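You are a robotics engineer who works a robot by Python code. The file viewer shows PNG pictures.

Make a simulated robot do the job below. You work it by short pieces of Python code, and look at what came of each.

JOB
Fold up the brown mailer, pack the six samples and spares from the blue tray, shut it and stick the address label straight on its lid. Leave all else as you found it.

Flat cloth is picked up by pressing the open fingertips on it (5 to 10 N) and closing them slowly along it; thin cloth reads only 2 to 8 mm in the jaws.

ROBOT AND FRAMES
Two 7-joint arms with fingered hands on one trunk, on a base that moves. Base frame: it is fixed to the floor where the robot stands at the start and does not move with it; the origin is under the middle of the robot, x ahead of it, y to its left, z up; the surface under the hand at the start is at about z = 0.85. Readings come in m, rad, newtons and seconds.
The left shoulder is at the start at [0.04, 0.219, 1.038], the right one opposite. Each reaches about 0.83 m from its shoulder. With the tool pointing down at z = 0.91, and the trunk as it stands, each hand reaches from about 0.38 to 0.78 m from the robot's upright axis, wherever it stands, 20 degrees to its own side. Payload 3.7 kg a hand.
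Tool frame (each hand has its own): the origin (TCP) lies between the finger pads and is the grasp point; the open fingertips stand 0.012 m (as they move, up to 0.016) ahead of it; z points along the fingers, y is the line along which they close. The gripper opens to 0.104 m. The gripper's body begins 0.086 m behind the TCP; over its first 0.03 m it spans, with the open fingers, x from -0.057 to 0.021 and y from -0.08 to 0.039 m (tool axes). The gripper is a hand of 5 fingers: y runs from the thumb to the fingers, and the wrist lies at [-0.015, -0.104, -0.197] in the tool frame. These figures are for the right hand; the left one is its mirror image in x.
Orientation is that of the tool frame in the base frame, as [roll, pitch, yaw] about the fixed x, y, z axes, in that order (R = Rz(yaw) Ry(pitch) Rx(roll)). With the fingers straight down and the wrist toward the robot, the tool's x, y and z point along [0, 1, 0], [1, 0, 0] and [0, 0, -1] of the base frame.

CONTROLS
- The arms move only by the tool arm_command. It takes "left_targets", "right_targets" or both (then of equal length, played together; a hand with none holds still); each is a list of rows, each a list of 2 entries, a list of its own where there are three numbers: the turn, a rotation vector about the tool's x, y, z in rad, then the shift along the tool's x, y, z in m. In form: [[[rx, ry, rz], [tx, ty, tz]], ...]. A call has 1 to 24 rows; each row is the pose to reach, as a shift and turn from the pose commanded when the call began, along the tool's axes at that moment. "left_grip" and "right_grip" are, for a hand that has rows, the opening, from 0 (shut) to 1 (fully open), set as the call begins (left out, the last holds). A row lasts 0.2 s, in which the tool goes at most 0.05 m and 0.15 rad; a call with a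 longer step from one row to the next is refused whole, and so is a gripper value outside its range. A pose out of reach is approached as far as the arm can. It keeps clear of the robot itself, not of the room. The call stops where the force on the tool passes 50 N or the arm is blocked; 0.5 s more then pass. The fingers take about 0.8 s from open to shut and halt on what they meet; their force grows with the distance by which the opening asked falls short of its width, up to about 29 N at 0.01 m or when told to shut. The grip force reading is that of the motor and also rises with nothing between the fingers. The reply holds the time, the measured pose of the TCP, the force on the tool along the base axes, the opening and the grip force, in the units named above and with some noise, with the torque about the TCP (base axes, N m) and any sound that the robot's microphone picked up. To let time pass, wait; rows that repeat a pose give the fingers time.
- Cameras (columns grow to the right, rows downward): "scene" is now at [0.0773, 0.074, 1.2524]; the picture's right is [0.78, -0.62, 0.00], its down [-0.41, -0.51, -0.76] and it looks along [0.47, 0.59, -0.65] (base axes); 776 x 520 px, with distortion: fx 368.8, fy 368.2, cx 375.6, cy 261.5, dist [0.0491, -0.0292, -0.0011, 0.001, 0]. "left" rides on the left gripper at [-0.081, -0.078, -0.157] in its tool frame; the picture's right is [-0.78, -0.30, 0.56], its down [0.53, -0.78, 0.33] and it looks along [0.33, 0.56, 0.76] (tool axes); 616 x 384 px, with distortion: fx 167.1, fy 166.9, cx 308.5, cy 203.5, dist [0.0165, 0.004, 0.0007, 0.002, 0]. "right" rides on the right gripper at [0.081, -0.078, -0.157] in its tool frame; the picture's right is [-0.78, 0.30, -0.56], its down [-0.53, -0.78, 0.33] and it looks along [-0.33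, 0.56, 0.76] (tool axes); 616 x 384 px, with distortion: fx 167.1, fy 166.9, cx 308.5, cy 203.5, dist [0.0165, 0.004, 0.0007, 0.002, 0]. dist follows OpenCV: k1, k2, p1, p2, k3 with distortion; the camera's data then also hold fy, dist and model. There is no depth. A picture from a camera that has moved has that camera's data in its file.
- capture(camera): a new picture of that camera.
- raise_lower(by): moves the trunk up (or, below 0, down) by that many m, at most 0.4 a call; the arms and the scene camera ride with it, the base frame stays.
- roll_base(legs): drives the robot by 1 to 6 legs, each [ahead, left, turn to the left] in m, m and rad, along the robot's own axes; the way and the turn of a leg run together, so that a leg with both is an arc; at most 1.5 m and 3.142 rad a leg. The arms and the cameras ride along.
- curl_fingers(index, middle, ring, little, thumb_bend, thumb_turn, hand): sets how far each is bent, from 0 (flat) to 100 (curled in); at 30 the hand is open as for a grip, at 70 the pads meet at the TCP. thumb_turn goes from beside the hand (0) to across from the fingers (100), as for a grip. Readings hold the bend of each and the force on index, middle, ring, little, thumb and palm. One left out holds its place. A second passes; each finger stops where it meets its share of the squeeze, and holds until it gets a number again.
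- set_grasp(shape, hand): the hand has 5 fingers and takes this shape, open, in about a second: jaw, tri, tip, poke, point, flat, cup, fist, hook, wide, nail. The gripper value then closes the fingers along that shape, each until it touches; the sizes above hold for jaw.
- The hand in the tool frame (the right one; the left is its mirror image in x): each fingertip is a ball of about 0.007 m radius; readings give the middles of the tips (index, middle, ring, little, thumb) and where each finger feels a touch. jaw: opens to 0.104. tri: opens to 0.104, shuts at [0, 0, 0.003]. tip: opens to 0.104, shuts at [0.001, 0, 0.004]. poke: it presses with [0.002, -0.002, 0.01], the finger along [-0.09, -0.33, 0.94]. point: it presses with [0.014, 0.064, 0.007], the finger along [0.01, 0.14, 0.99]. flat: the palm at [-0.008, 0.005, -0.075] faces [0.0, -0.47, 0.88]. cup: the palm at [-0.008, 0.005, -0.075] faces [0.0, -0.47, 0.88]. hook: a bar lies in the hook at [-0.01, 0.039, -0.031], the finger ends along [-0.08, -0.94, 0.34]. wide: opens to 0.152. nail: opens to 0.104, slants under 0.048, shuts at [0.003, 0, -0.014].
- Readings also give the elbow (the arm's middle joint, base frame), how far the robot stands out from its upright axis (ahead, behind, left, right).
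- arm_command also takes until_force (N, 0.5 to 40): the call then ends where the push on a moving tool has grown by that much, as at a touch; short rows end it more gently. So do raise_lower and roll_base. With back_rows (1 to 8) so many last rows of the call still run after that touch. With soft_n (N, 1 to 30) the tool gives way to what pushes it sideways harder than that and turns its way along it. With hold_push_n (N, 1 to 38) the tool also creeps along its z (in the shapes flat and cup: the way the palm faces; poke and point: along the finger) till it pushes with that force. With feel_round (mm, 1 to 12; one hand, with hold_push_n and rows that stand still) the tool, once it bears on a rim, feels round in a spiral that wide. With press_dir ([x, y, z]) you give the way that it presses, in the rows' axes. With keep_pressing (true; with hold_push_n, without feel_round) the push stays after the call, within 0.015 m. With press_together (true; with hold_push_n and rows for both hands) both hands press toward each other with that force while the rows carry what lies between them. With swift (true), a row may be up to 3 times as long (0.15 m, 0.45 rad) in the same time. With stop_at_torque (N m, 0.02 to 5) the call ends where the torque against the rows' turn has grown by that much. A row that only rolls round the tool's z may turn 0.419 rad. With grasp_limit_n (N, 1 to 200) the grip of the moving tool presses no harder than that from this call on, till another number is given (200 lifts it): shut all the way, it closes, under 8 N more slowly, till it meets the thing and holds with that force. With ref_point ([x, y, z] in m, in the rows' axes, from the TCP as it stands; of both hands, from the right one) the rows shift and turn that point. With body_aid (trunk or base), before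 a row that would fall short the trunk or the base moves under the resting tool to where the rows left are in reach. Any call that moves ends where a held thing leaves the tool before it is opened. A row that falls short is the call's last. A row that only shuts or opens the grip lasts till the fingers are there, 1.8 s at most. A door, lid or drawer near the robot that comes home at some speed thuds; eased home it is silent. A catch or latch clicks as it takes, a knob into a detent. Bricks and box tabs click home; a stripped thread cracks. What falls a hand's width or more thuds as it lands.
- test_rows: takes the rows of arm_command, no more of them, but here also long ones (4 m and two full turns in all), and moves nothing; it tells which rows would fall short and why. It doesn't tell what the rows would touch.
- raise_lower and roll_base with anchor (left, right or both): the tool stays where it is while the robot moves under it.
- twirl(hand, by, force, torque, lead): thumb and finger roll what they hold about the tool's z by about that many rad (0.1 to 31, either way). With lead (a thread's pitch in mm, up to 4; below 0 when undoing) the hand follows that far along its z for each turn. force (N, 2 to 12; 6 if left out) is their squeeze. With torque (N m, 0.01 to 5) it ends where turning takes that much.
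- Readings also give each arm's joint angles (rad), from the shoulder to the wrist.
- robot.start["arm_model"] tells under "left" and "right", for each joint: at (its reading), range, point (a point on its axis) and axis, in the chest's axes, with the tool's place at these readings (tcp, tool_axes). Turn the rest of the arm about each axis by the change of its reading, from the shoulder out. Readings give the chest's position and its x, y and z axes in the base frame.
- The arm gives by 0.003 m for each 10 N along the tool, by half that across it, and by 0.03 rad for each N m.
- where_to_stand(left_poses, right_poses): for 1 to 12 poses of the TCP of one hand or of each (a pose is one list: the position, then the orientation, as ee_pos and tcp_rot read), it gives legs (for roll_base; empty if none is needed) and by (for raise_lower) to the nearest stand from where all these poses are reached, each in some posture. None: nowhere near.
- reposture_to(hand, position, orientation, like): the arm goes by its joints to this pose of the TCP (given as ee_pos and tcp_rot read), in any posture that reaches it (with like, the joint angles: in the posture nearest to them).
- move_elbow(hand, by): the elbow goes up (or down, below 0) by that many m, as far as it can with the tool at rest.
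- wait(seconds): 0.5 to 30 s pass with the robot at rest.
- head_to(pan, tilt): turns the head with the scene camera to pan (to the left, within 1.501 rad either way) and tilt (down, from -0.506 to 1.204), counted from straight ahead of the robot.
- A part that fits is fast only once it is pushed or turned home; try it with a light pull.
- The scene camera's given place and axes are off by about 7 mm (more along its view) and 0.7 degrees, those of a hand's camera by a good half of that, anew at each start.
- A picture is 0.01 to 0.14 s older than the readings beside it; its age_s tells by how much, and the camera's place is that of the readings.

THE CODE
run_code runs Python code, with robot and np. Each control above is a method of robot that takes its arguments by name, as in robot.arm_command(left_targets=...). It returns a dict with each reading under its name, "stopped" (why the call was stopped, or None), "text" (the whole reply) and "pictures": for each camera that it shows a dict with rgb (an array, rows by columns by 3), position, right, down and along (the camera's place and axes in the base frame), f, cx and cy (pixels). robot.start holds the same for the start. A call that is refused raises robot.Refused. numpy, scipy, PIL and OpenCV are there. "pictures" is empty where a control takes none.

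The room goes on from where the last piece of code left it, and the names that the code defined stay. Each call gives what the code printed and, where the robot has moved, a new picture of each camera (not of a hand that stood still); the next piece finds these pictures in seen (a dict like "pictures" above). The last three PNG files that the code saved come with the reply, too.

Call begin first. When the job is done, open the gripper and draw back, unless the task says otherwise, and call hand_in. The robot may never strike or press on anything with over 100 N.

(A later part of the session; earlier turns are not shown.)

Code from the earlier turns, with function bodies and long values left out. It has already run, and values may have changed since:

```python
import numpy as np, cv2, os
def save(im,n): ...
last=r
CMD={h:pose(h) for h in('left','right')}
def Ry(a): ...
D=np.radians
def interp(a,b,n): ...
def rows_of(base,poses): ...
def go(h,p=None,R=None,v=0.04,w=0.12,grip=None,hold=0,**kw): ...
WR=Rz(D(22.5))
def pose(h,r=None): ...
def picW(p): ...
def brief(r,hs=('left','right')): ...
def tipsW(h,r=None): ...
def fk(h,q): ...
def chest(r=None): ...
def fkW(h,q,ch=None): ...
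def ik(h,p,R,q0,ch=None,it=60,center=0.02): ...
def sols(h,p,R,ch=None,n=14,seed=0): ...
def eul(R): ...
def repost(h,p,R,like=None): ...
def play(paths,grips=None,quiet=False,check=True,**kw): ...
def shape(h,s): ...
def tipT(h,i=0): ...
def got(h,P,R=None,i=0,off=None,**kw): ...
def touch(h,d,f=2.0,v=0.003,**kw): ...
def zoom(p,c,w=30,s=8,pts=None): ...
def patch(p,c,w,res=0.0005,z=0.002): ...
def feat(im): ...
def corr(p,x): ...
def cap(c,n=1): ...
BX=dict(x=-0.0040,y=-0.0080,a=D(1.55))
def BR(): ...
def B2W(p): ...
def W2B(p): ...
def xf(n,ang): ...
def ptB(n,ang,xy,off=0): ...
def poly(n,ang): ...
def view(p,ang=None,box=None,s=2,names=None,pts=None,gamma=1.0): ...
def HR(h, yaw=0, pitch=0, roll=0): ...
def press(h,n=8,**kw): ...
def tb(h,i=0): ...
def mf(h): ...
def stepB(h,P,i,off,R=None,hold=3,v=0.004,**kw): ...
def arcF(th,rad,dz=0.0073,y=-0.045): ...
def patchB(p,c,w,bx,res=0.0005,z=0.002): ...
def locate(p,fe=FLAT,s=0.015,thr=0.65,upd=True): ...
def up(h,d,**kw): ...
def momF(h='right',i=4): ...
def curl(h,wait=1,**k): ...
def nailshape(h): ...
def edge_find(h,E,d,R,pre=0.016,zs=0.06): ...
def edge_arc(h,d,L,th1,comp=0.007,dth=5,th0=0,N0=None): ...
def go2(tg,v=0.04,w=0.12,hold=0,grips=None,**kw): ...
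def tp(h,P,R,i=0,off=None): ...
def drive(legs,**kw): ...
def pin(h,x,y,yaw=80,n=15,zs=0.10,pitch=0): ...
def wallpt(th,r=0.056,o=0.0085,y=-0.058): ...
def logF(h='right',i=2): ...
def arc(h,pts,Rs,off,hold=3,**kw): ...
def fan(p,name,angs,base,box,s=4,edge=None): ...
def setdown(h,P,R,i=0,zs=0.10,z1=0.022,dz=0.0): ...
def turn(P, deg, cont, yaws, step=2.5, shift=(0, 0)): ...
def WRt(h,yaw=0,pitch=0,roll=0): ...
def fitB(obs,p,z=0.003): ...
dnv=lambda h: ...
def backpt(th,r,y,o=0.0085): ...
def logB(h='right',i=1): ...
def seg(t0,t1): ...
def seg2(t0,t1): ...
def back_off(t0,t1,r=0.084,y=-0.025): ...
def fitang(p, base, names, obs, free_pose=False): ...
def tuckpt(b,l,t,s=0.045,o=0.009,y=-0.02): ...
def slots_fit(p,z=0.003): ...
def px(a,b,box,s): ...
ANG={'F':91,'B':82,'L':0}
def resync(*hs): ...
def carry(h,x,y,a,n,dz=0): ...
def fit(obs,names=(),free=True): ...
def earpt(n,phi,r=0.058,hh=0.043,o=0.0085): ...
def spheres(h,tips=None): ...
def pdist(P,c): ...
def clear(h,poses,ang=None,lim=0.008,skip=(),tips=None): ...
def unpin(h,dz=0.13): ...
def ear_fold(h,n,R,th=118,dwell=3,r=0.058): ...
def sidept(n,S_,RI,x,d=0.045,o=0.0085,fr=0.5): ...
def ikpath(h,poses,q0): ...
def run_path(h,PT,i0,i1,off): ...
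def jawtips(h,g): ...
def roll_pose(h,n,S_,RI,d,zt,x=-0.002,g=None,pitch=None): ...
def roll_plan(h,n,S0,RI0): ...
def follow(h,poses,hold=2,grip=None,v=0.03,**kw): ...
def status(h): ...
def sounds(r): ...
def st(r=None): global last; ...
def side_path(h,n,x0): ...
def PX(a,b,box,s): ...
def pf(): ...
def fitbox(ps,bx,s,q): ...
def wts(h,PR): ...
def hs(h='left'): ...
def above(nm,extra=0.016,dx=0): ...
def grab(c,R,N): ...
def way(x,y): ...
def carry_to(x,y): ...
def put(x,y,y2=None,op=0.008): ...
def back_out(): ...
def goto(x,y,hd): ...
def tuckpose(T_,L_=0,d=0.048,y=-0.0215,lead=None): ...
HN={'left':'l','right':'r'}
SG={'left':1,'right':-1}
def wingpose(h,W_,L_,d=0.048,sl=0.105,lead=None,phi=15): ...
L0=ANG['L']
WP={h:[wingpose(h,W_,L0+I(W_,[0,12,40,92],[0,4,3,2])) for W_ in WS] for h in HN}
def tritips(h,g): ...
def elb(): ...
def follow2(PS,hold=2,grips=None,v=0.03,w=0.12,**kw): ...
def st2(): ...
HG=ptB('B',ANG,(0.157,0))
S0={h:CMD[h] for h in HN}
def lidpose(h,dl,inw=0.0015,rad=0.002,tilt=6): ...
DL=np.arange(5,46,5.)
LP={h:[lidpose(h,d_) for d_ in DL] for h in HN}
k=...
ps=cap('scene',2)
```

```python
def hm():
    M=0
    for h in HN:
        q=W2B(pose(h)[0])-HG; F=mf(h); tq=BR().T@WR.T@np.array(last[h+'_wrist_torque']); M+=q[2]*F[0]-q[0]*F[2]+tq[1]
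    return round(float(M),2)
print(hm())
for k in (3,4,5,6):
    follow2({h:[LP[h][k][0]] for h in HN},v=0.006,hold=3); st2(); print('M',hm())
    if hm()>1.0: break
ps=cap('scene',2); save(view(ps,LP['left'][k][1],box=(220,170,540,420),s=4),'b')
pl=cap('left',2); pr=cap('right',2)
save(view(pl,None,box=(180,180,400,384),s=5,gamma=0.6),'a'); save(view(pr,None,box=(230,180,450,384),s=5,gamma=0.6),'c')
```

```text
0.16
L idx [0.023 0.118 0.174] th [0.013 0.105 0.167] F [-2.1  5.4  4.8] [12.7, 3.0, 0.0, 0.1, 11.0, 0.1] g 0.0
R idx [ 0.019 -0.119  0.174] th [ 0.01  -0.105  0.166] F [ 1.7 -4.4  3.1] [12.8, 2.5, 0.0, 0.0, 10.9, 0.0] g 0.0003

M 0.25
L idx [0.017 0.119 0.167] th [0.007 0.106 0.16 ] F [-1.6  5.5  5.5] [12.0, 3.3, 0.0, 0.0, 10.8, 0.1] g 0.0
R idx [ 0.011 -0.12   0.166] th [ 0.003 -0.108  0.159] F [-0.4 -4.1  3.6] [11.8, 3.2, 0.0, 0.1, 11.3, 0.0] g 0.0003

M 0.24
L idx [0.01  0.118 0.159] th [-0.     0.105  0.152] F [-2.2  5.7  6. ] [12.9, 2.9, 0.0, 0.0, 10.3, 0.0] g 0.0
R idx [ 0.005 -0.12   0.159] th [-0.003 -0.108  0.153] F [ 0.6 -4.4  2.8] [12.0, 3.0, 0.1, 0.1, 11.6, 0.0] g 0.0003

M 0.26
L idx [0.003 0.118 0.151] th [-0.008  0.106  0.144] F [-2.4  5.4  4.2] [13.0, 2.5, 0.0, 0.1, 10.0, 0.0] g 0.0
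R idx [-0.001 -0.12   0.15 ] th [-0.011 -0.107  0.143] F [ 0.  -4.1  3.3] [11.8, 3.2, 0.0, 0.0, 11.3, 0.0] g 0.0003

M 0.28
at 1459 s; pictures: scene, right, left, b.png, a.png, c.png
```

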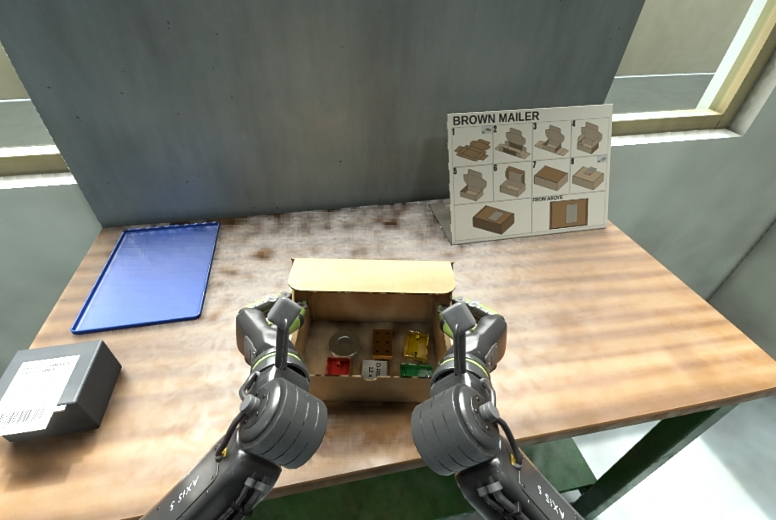

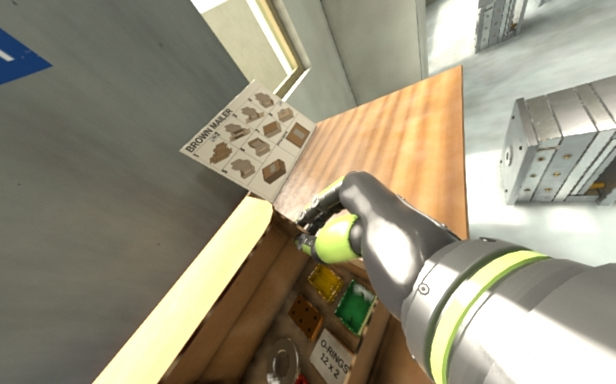

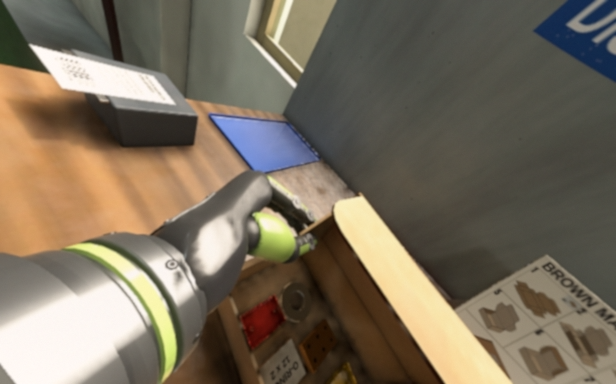

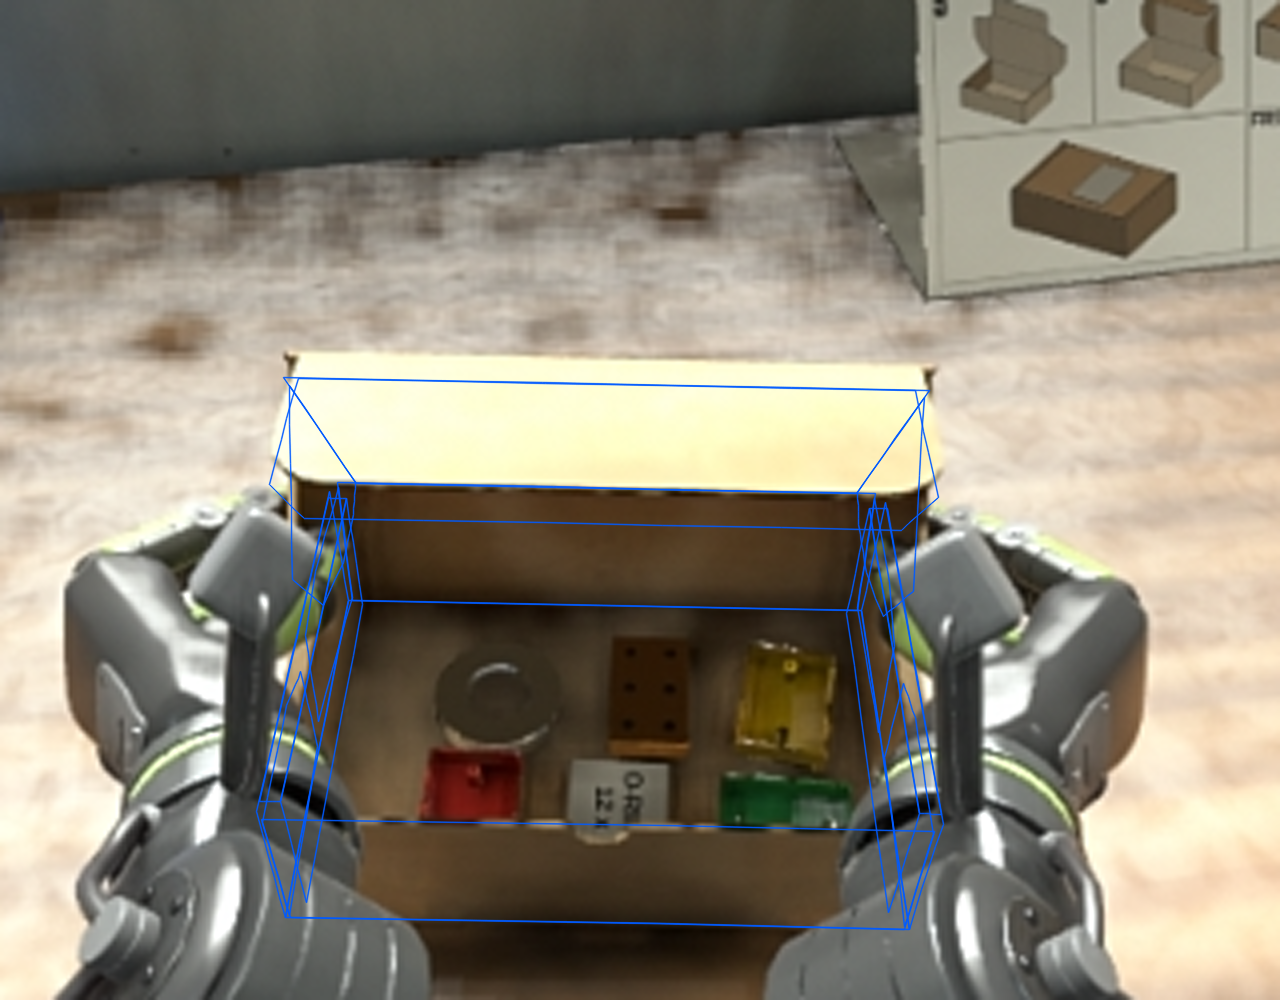

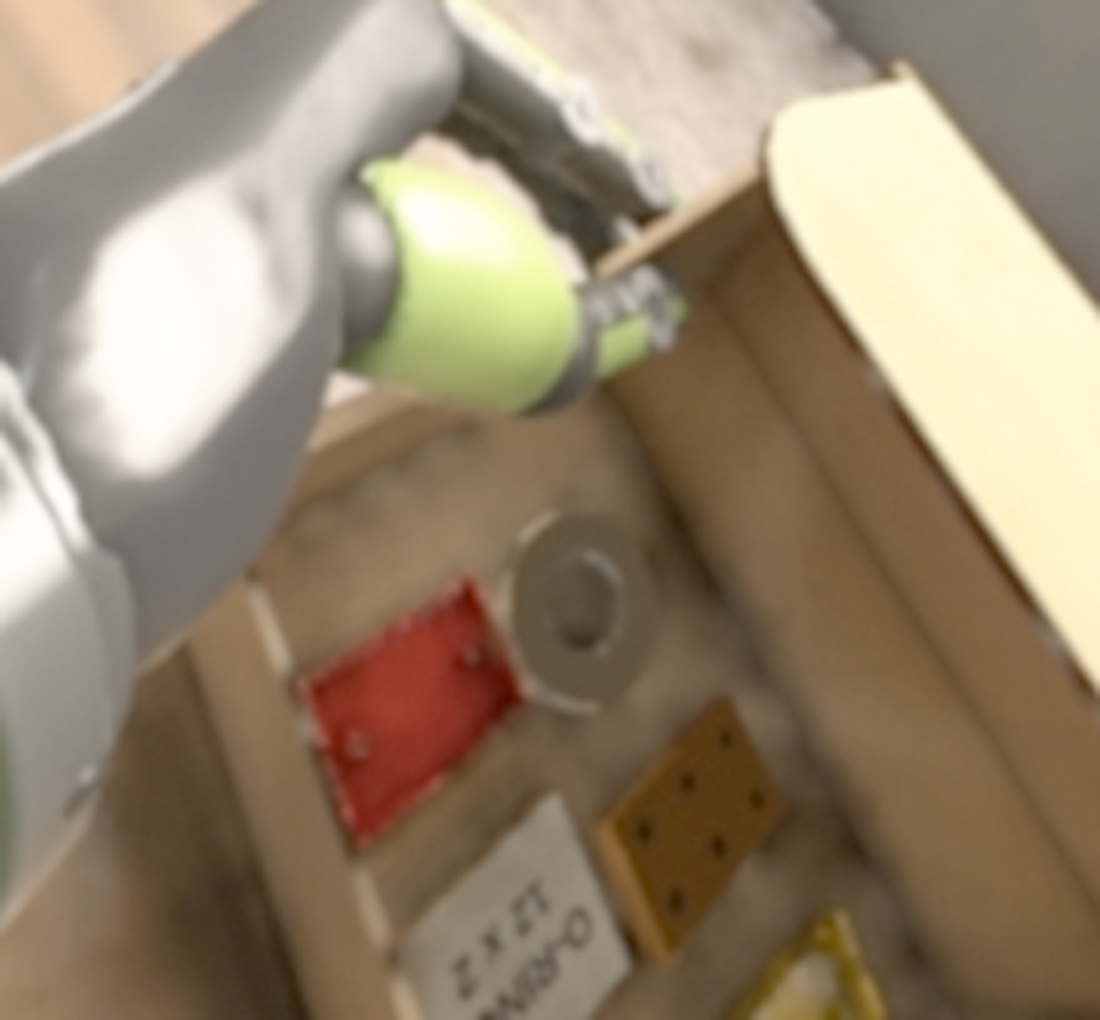

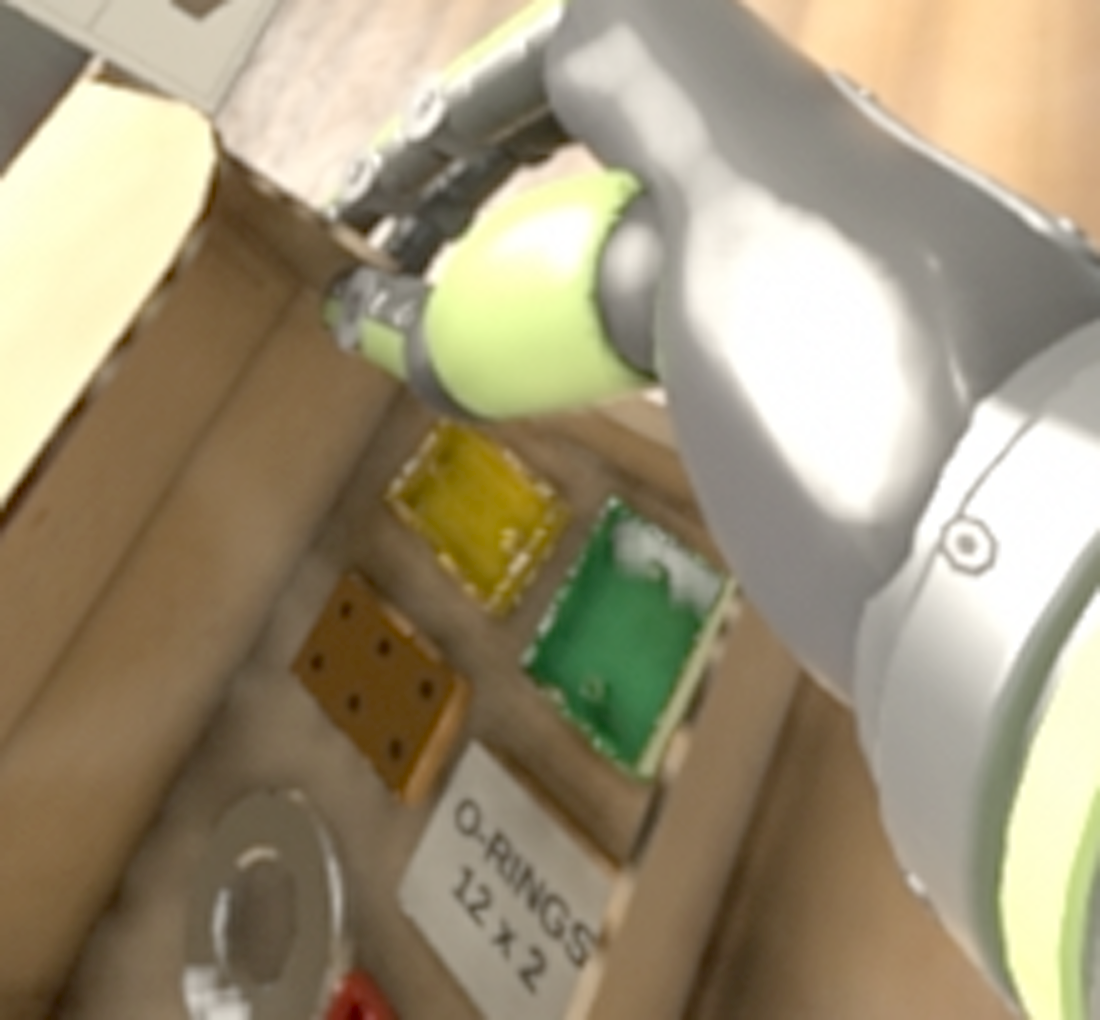

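```python
DL=np.arange(5,56,5.); LP={h:[lidpose(h,d_) for d_ in DL] for h in HN}
for h in HN:
    A_s=[dict(q[1],L=q[1]['L']-4) for q in LP[h]]
    clear(h,[q[0] for q in LP[h]],A_s,lim=0.02,skip=('Wl','Wr'))
for k in (7,8,9):
    follow2({h:[LP[h][k][0]] for h in HN},v=0.006,hold=3); st2(); print('M',hm()); elb()
    if hm()>0.8: break
ps=cap('scene',2); save(view(ps,dict(LP['left'][k][1],L=LP['left'][k][1]['L']-4),box=(220,170,540,420),s=4),'b')
```

```text
clear left {'Rl/middletip': (0.01, 10), 'Il/middletip': (0.01, 10), 'T/palm': (0.0194, 10), 'Fel/middle': (0.0156, 10), 'Sl/middle': (0.0134, 10), 'Rl/middle': (0.0134, 10), 'Il/middle': (0.0155, 10), 'Fel/middletip': (0.0162, 10), 'Sl/middletip': (0.0123, 10), 'Fel/ring': (0.017, 10), 'Sl/ring': (0.015, 10), 'Rl/ring': (0.015, 10), 'Il/ring': (0.0186, 10), 'F/little': (0.0158, 10), 'Fel/little': (0.0161, 10), 'Sl/little': (0.0135, 10), 'Rl/little': (0.0135, 10), 'Il/little': (0.0197, 10), 'T/thumb': (0.0141, 10)}
clear right {'Sr/little': (0.0111, 10), 'Rr/little': (0.0111, 10), 'T/palm': (0.0194, 10), 'Fer/middle': (0.0171, 10), 'Sr/middle': (0.0146, 10), 'Rr/middle': (0.0146, 10), 'Ir/middle': (0.0163, 10), 'Fer/middletip': (0.0176, 10), 'Sr/middletip': (0.0137, 10), 'Rr/middletip': (0.0113, 10), 'Ir/middletip': (0.0113, 10), 'Fer/ring': (0.0171, 10), 'Sr/ring': (0.0146, 10), 'Rr/ring': (0.0146, 10), 'Ir/ring': (0.018, 10), 'F/little': (0.0142, 10), 'Fer/little': (0.0146, 10), 'Ir/little': (0.0172, 10), 'T/thumb': (0.0142, 10)}
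L idx [-0.002  0.118  0.142] th [-0.012  0.105  0.136] F [-3.2  4.7  4.8] [12.7, 2.4, 0.0, 0.1, 10.1, 0.0] g 0.0
R idx [-0.007 -0.119  0.143] th [-0.016 -0.107  0.136] F [-0.4 -4.   3.2] [12.1, 3.1, 0.1, 0.0, 11.1, 0.0] g 0.0003

M 0.23
elbows {'left': array([-0.334,  0.263,  0.046]), 'right': array([-0.456, -0.294,  0.046])} [-0.525  0.014  0.343]
L idx [-0.008  0.118  0.134] th [-0.018  0.105  0.128] F [-2.7  5.1  4.8] [12.8, 2.4, 0.0, 0.0, 10.2, 0.0] g 0.0
R idx [-0.01  -0.12   0.136] th [-0.02  -0.108  0.129] F [-0.6 -4.4  2.9] [12.9, 2.9, 0.1, 0.0, 11.2, 0.0] g 0.0003

M 0.25
elbows {'left': array([-0.34 ,  0.264,  0.046]), 'right': array([-0.463, -0.293,  0.045])} [-0.524  0.014  0.343]
L idx [-0.011  0.118  0.126] th [-0.021  0.106  0.119] F [-2.8  5.2  4.8] [13.1, 1.8, 0.1, 0.0, 10.2, 0.1] g 0.0
R idx [-0.015 -0.119  0.125] th [-0.025 -0.106  0.117] F [-0.9 -4.6  2.7] [13.3, 2.6, 0.0, 0.1, 11.2, 0.1] g 0.0003

M 0.26
elbows {'left': array([-0.347,  0.269,  0.044]), 'right': array([-0.471, -0.291,  0.043])} [-0.525  0.014  0.343]
at 1462 s; pictures: scene, right, left, b.png
```

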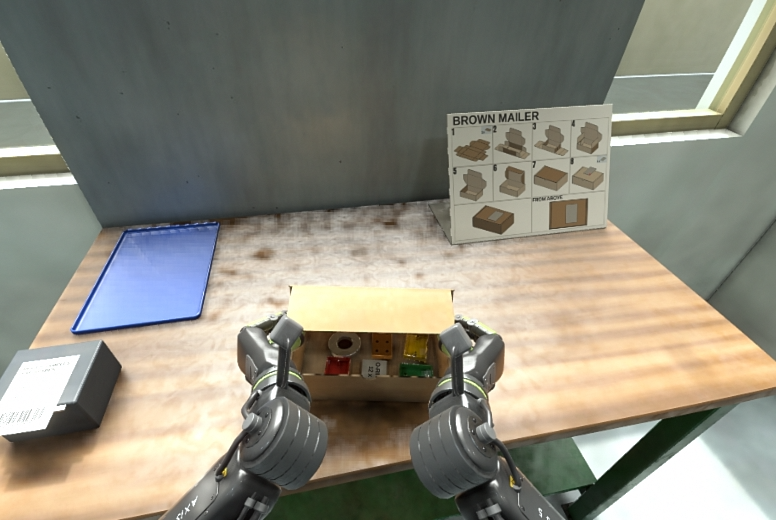

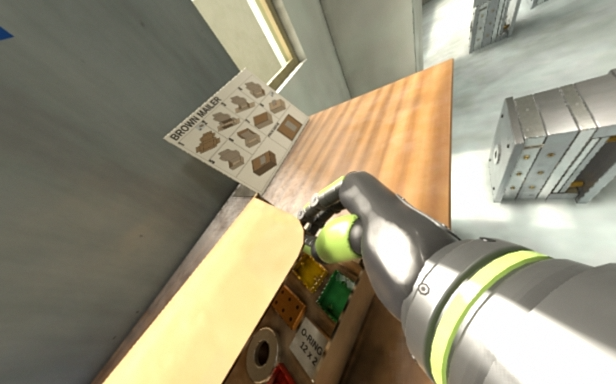

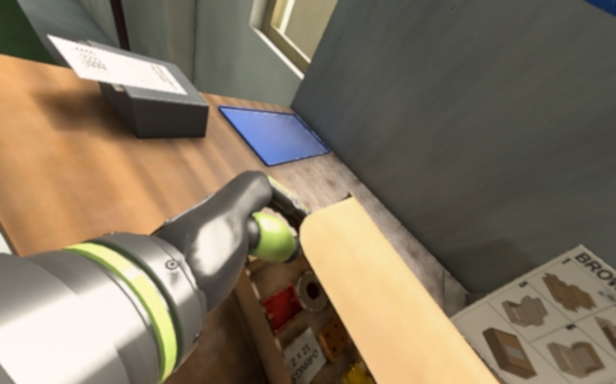

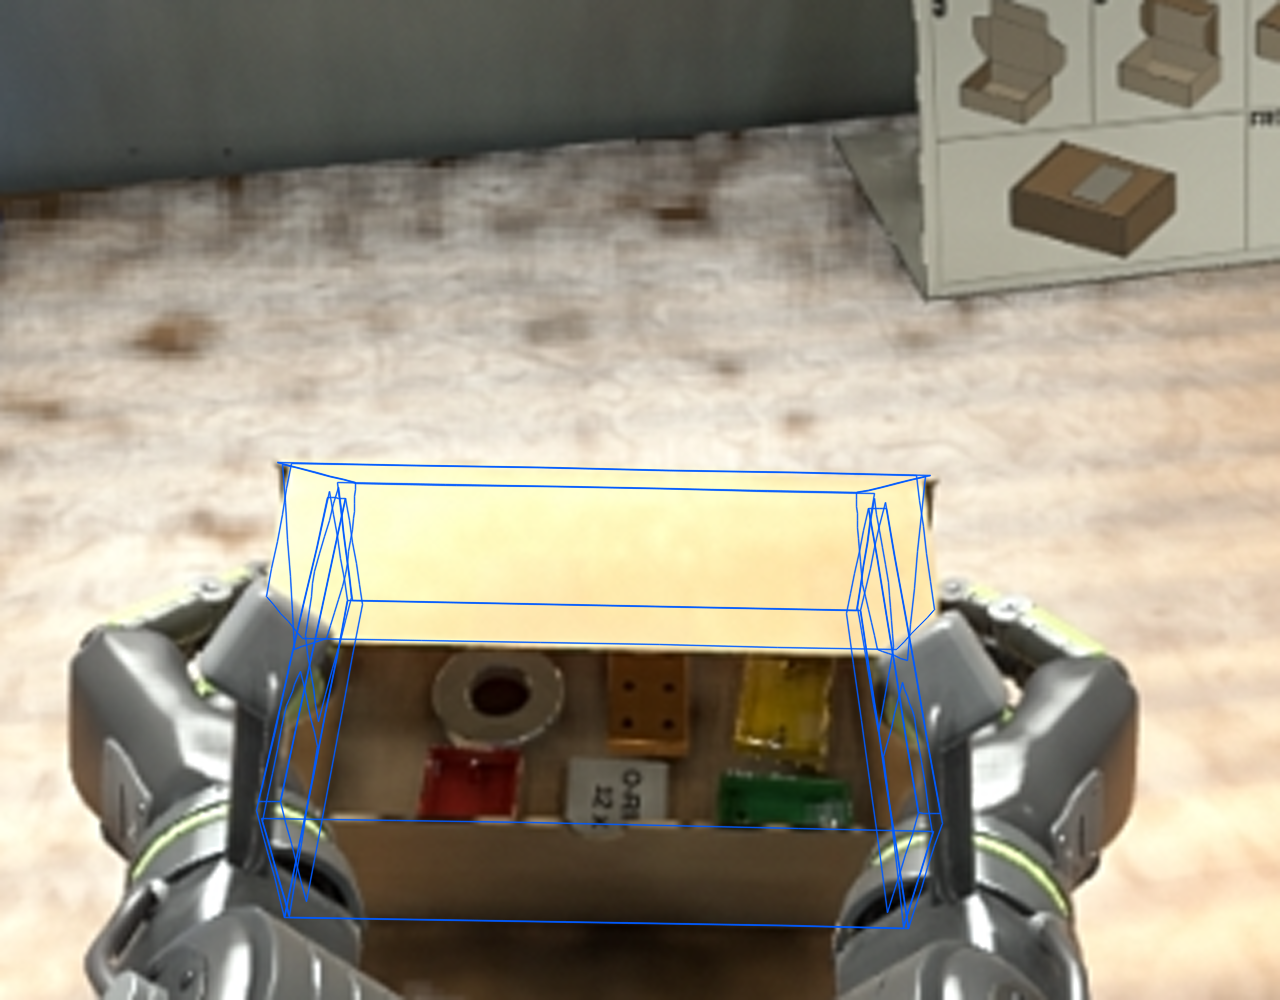

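```python
follow2({h:[(CMD[h][0]+BR()@[0,SG[h]*0.004,0.001],CMD[h][1])] for h in HN},v=0.002,hold=3); st2(); print('M',hm())
st(robot.wait(seconds=2))
go('right',grip=0.1,hold=3,quiet=True); go('right',grip=0.22,hold=3,quiet=True); st2(); print('M',hm())
p,R=CMD['right']
go('right',p-0.05*R[:,2],quiet=True,v=0.01,until_force=3); st2()
ps=cap('scene',2); pr=cap('right',2); save(view(pr,None,s=2,gamma=0.7),'a')
```

```text
L idx [-0.011  0.121  0.123] th [-0.02   0.109  0.118] F [-1.3  3.2  3.6] [10.5, 2.4, 0.0, 0.1, 9.4, 0.0] g 0.0
R idx [-0.014 -0.123  0.127] th [-0.023 -0.11   0.118] F [-1.3 -3.6  1.9] [11.6, 2.9, 0.1, 0.0, 11.3, 0.0] g 0.0003

M 0.19
L idx [-0.011  0.121  0.123] th [-0.02   0.108  0.117] F [-1.   2.6  3. ] [9.0, 3.5, 0.1, 0.0, 9.7, 0.0] g 0.0
R idx [-0.01  -0.132  0.122] th [-0.027 -0.097  0.118] F [ 0.2 -0.2 -0. ] [0.0, 0.0, 0.0, 0.0, 0.1, 0.0] g 0.0225

M 0.21
L idx [-0.011  0.121  0.124] th [-0.02   0.108  0.117] F [-1.7  2.2  3.1] [9.1, 2.9, 0.0, 0.0, 9.4, 0.1] g 0.0
R idx [-0.051 -0.148  0.142] th [-0.068 -0.113  0.137] F [-0.4 -0.5 -0.4] [0.0, 0.0, 0.0, 0.1, 0.0, 0.0] g 0.0225
at 1472 s; pictures: scene, right, left, a.png
```

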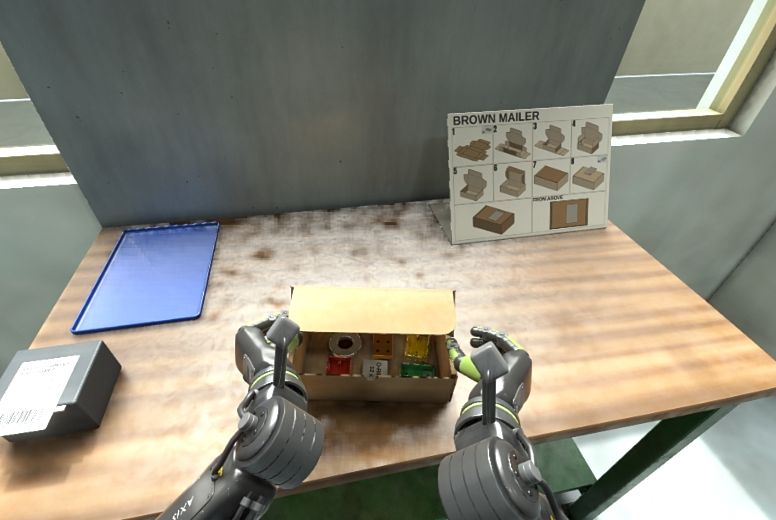

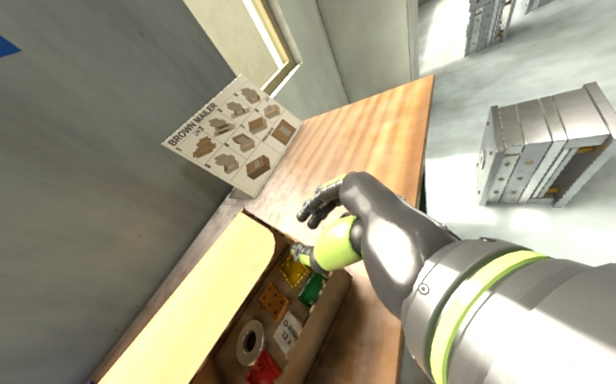

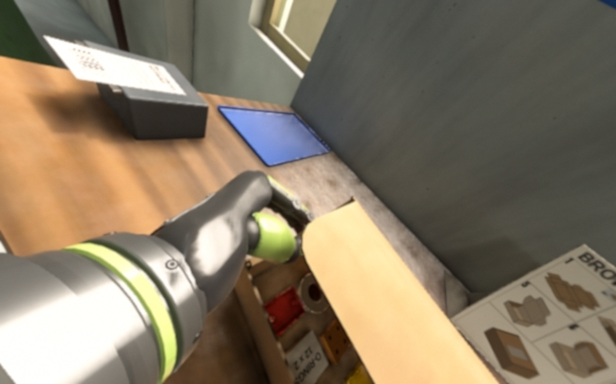

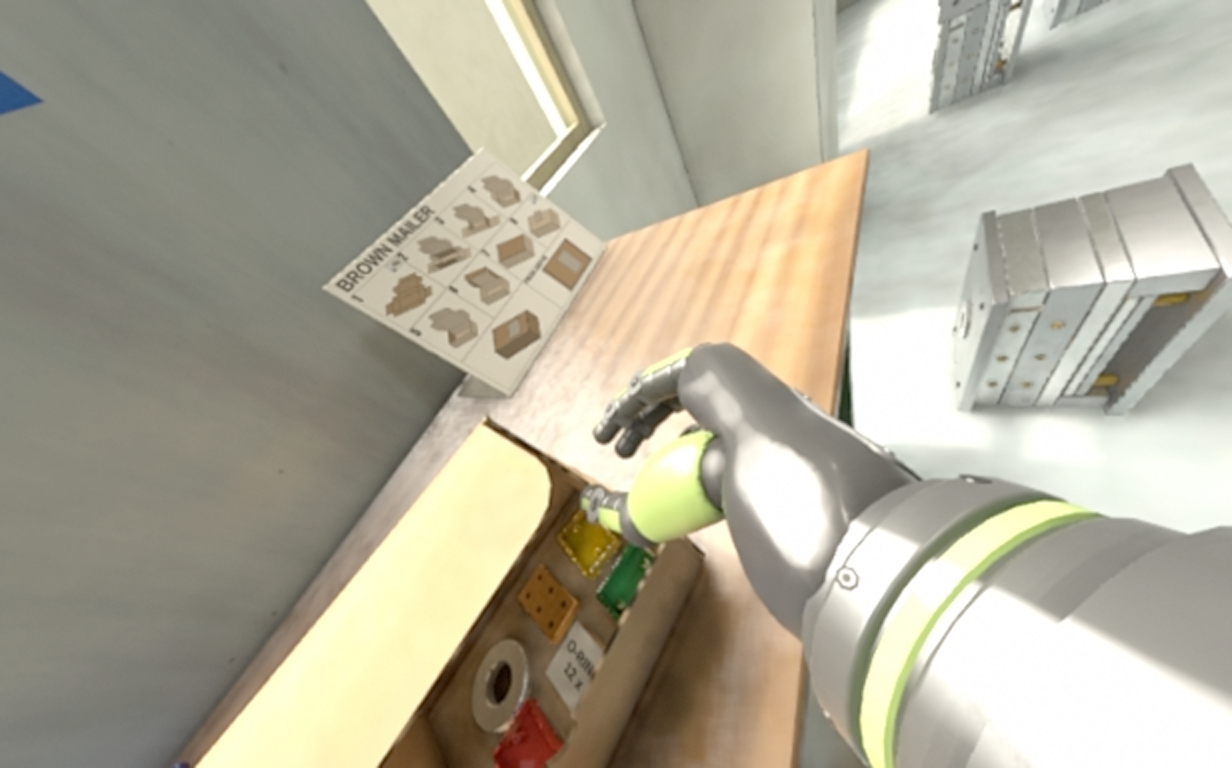

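```python
p,R=CMD['right']
go('right',p+BR()@[0.0,-0.09,0.02],quiet=True); elb()
tgt=(B2W([0.0,-0.27,0.17]),HR('right',50,25))
ikpath('right',interp(CMD['right'],tgt,10),last['right_joint angles'])
go('right',*tgt,quiet=True); elb(); print(last['right_joint angles'])
def hm1(h):
    q=W2B(pose(h)[0])-HG; F=mf(h); tq=BR().T@WR.T@np.array(last[h+'_wrist_torque']); return round(float(q[2]*F[0]-q[0]*F[2]+tq[1]),2)
for k in range(3):
    p,R=CMD['left']; go('left',B2W(HG+Ry(D(2.5))@(W2B(p)-HG)),v=0.003,hold=3,quiet=True); print(mf('left').round(1),hm1('left'))
    if hm1('left')<0.02: break
pr=cap('right',2); save(view(pr,None,s=2,gamma=0.8),'a')
```

```text
Traceback (most recent call last):
  File "code170", line 2, in <module>
    go('right',p+BR()@[0.0,-0.09,0.02],quiet=True); elb()
    ~~^^^^^^^^^^^^^^^^^^^^^^^^^^^^^^^^^^^^^^^^^^^^
  File "code4", line 42, in go
    return play({h:ps},{h:grip} if grip is not None else None,**kw)
  File "code12", line 14, in play
    if 'fall short' in t: raise RuntimeError(t)
                          ^^^^^^^^^^^^^^^^^^^^^
RuntimeError: right hand would fall short: row 3 (row 3: joint 4 at its end (1 is at the shoulder); short by 0.032 m and 0.0 rad; the last pose is in reach with the trunk moved by -0.25 m; with body_aid the robot looks for a place from which the rows are in reach)
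right fingertips at the last pose, as now bent (base frame): [[0.469, 0.004, 1.011], [0.462, 0.002, 0.996], [0.397, -0.008, 1.008], [0.387, -0.011, 1.001], [0.446, 0.035, 1.007]]
at 1472 s; pictures: scene
```

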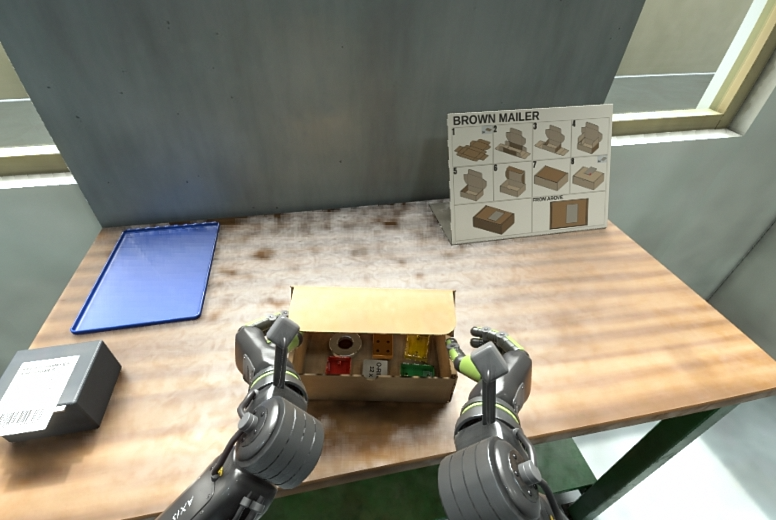

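```python
p,R=CMD['right']
go('right',p+BR()@[0.004,-0.035,0.0],quiet=True)
go('right',p+BR()@[0.08,-0.09,0.01],quiet=True); elb()
tgt=(B2W([0.03,-0.27,0.17]),HR('right',50,25))
ikpath('right',interp(CMD['right'],tgt,10),last['right_joint angles'])
go('right',*tgt,quiet=True); elb(); print(last['right_joint angles'])
def hm1(h):
    q=W2B(pose(h)[0])-HG; F=mf(h); tq=BR().T@WR.T@np.array(last[h+'_wrist_torque']); return round(float(q[2]*F[0]-q[0]*F[2]+tq[1]),2)
for k in range(3):
    p,R=CMD['left']; go('left',B2W(HG+Ry(D(2.5))@(W2B(p)-HG)),v=0.003,hold=3,quiet=True); print(mf('left').round(1),hm1('left'))
    if hm1('left')<0.02: break
pr=cap('right',2); save(view(pr,None,s=2,gamma=0.8),'a')
```

```text
elbows {'left': array([-0.351,  0.272,  0.044]), 'right': array([-0.48 , -0.374,  0.076])} [-0.524  0.014  0.344]
    0 [ 0.08  0.27 -0.16  2.28 -0.26 -1.17  1.71]
    5 [ 0.23  1.15 -0.35  2.05  0.72 -0.39  0.97]
    9 [ 0.73  1.12 -0.58  1.7   1.85 -0.87 -0.66]
  margin [0.24 0.25 0.28 0.33 0.39 0.47 0.55 0.64 0.73 0.81]
elbows {'left': array([-0.349,  0.273,  0.044]), 'right': array([-0.49 , -0.518,  0.281])} [-0.523  0.013  0.344]
[0.909, 1.215, -0.857, 1.7, 2.004, -0.759, -0.733]
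[-0.2  0.7  0.2] 0.03
[ 0.1  0.8 -0.4] -0.02
at 1482 s; pictures: scene, right, left, a.png
```

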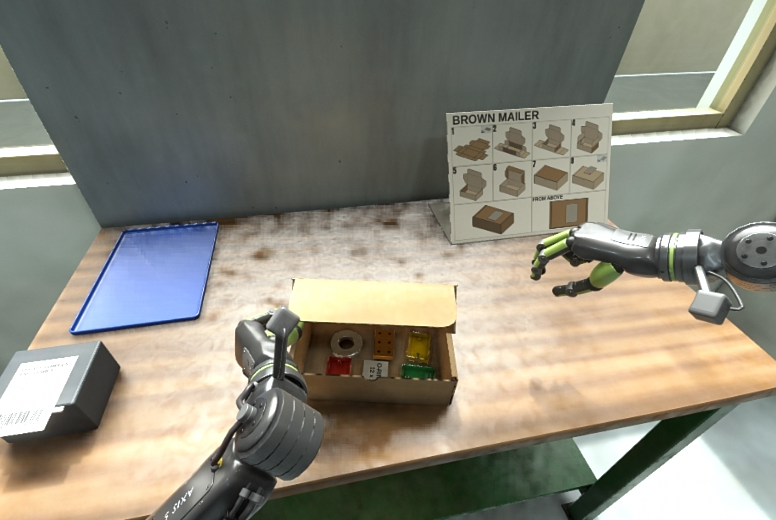

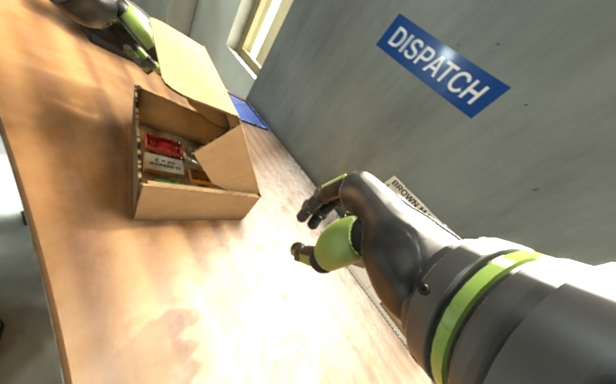

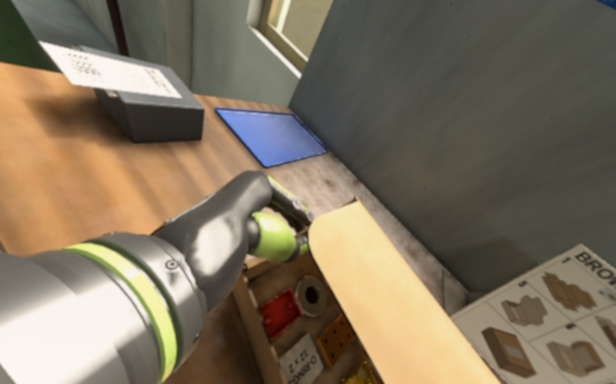

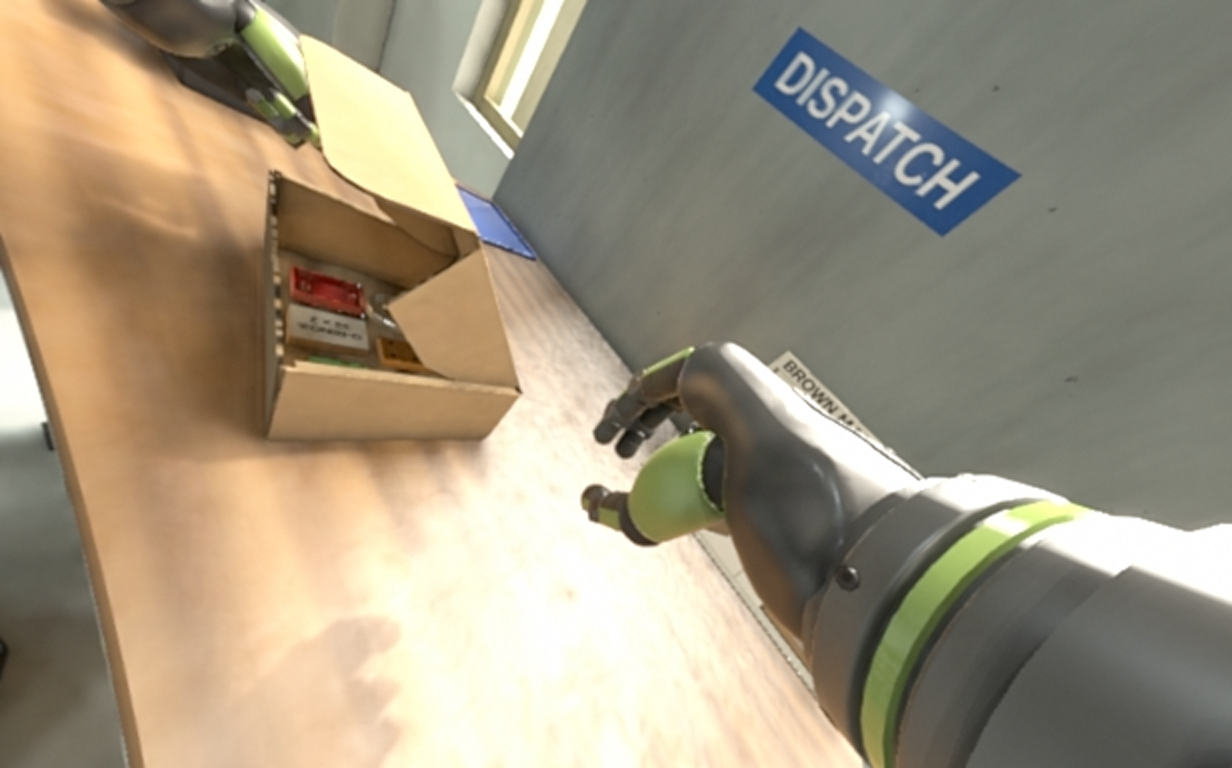

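```python
go('left',grip=0.1,hold=3,quiet=True); go('left',grip=0.22,hold=3,quiet=True)
p,R=CMD['left']
go('left',p-0.045*R[:,2],quiet=True,v=0.01,until_force=3); status('left')
p,R=CMD['left']
go('left',p+BR()@[0.004,0.038,0.0],quiet=True); elb()
go('left',p+BR()@[0.07,0.09,0.02],quiet=True); elb()
ps=cap('scene',3); pr=cap('right',3)
b1=(265,255,485,425); b2=(115,0,285,230)
save(view(ps,None,box=b1,s=6),'a'); save(view(pr,None,box=b2,s=5),'b')
```

```text
mid [-0.0468  0.1478  0.1332] th [-0.0565  0.1115  0.1435] F [-0.4  0.5 -0.9] [0.0, 0.1, 0.0, 0.0, 0.1, 0.1] gap 0.0238 pin [-0.4  0.8 -0.1]  []
elbows {'left': array([-0.357,  0.317,  0.053]), 'right': array([-0.488, -0.518,  0.28 ])} [-0.522  0.013  0.343]
elbows {'left': array([-0.319,  0.341,  0.079]), 'right': array([-0.488, -0.518,  0.28 ])} [-0.522  0.013  0.343]
at 1490 s; pictures: scene, left, a.png, b.png
```

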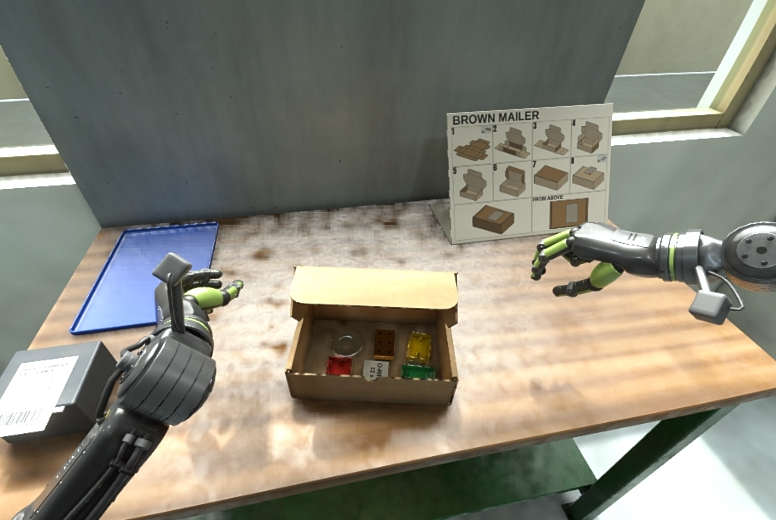

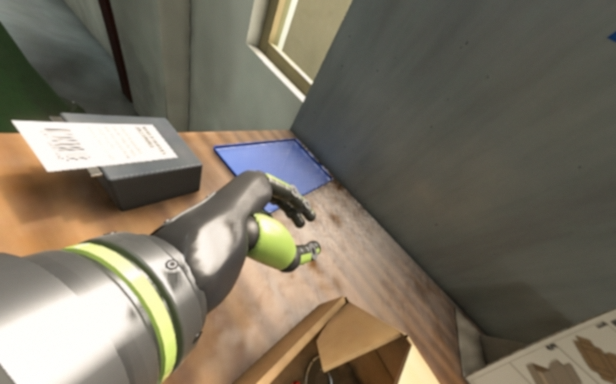

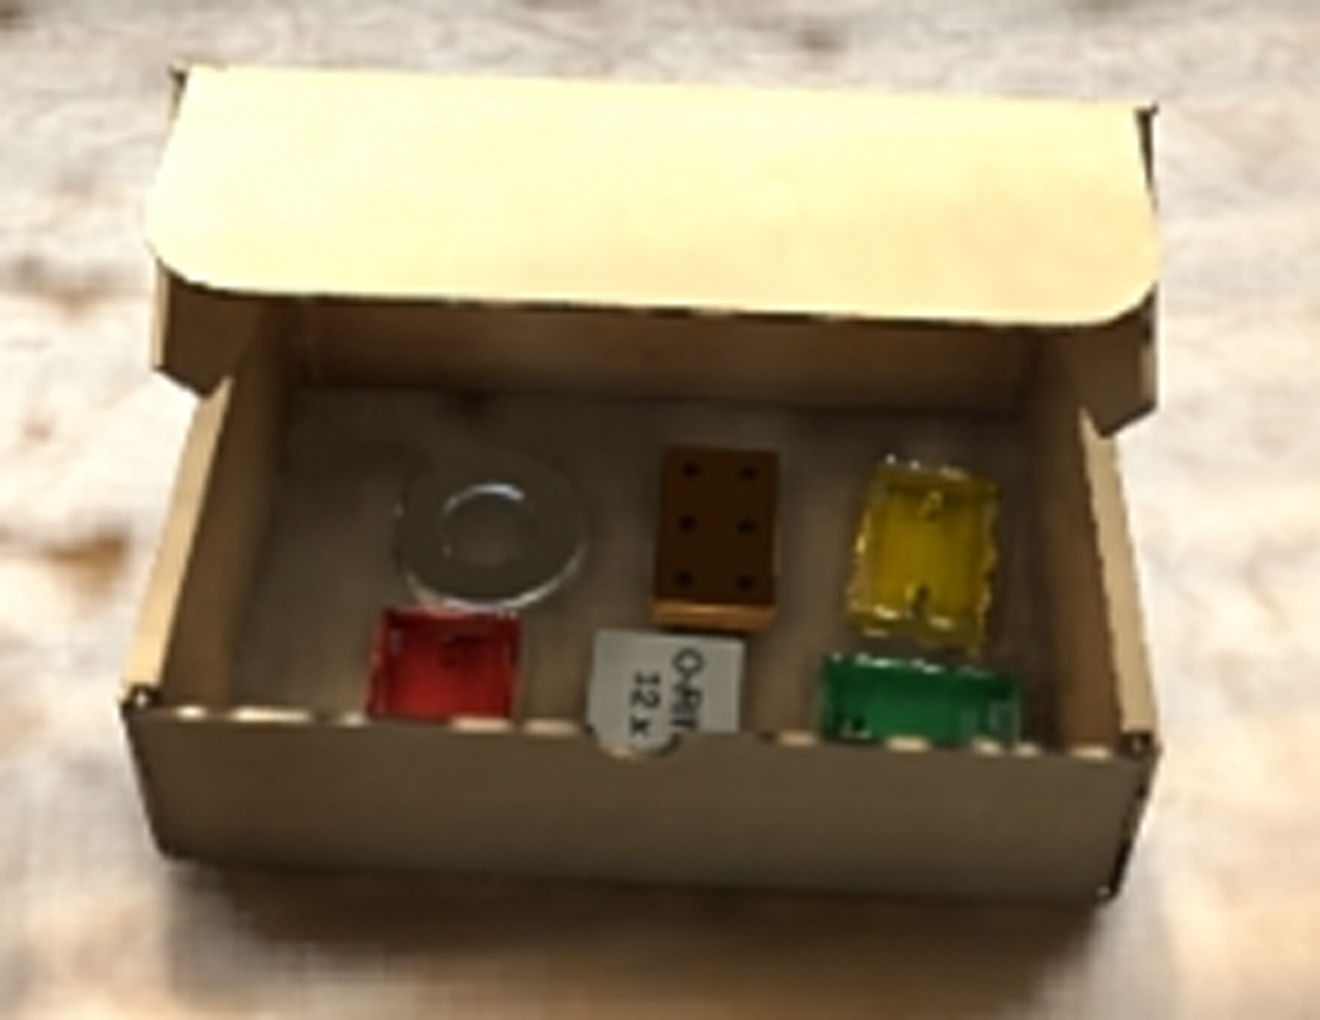

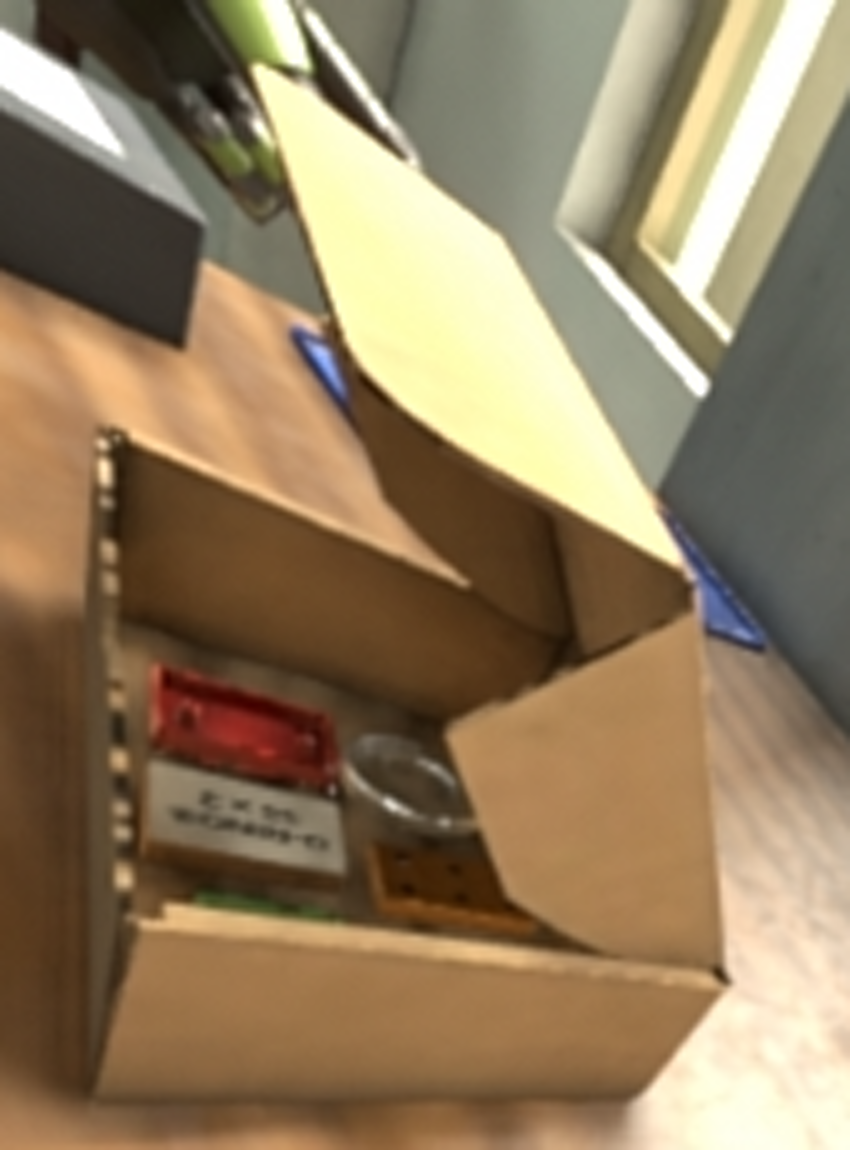

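```python
import inspect
ps=cap('scene',3); pr=cap('right',3); pl=cap('left',3)
save(view(ps,s=2),'a.png'); save(view(pr,s=2),'b.png'); save(view(pl,s=2),'c.png')
```

```text
at 1490 s; pictures: a.png.png, b.png.png, c.png.png
```

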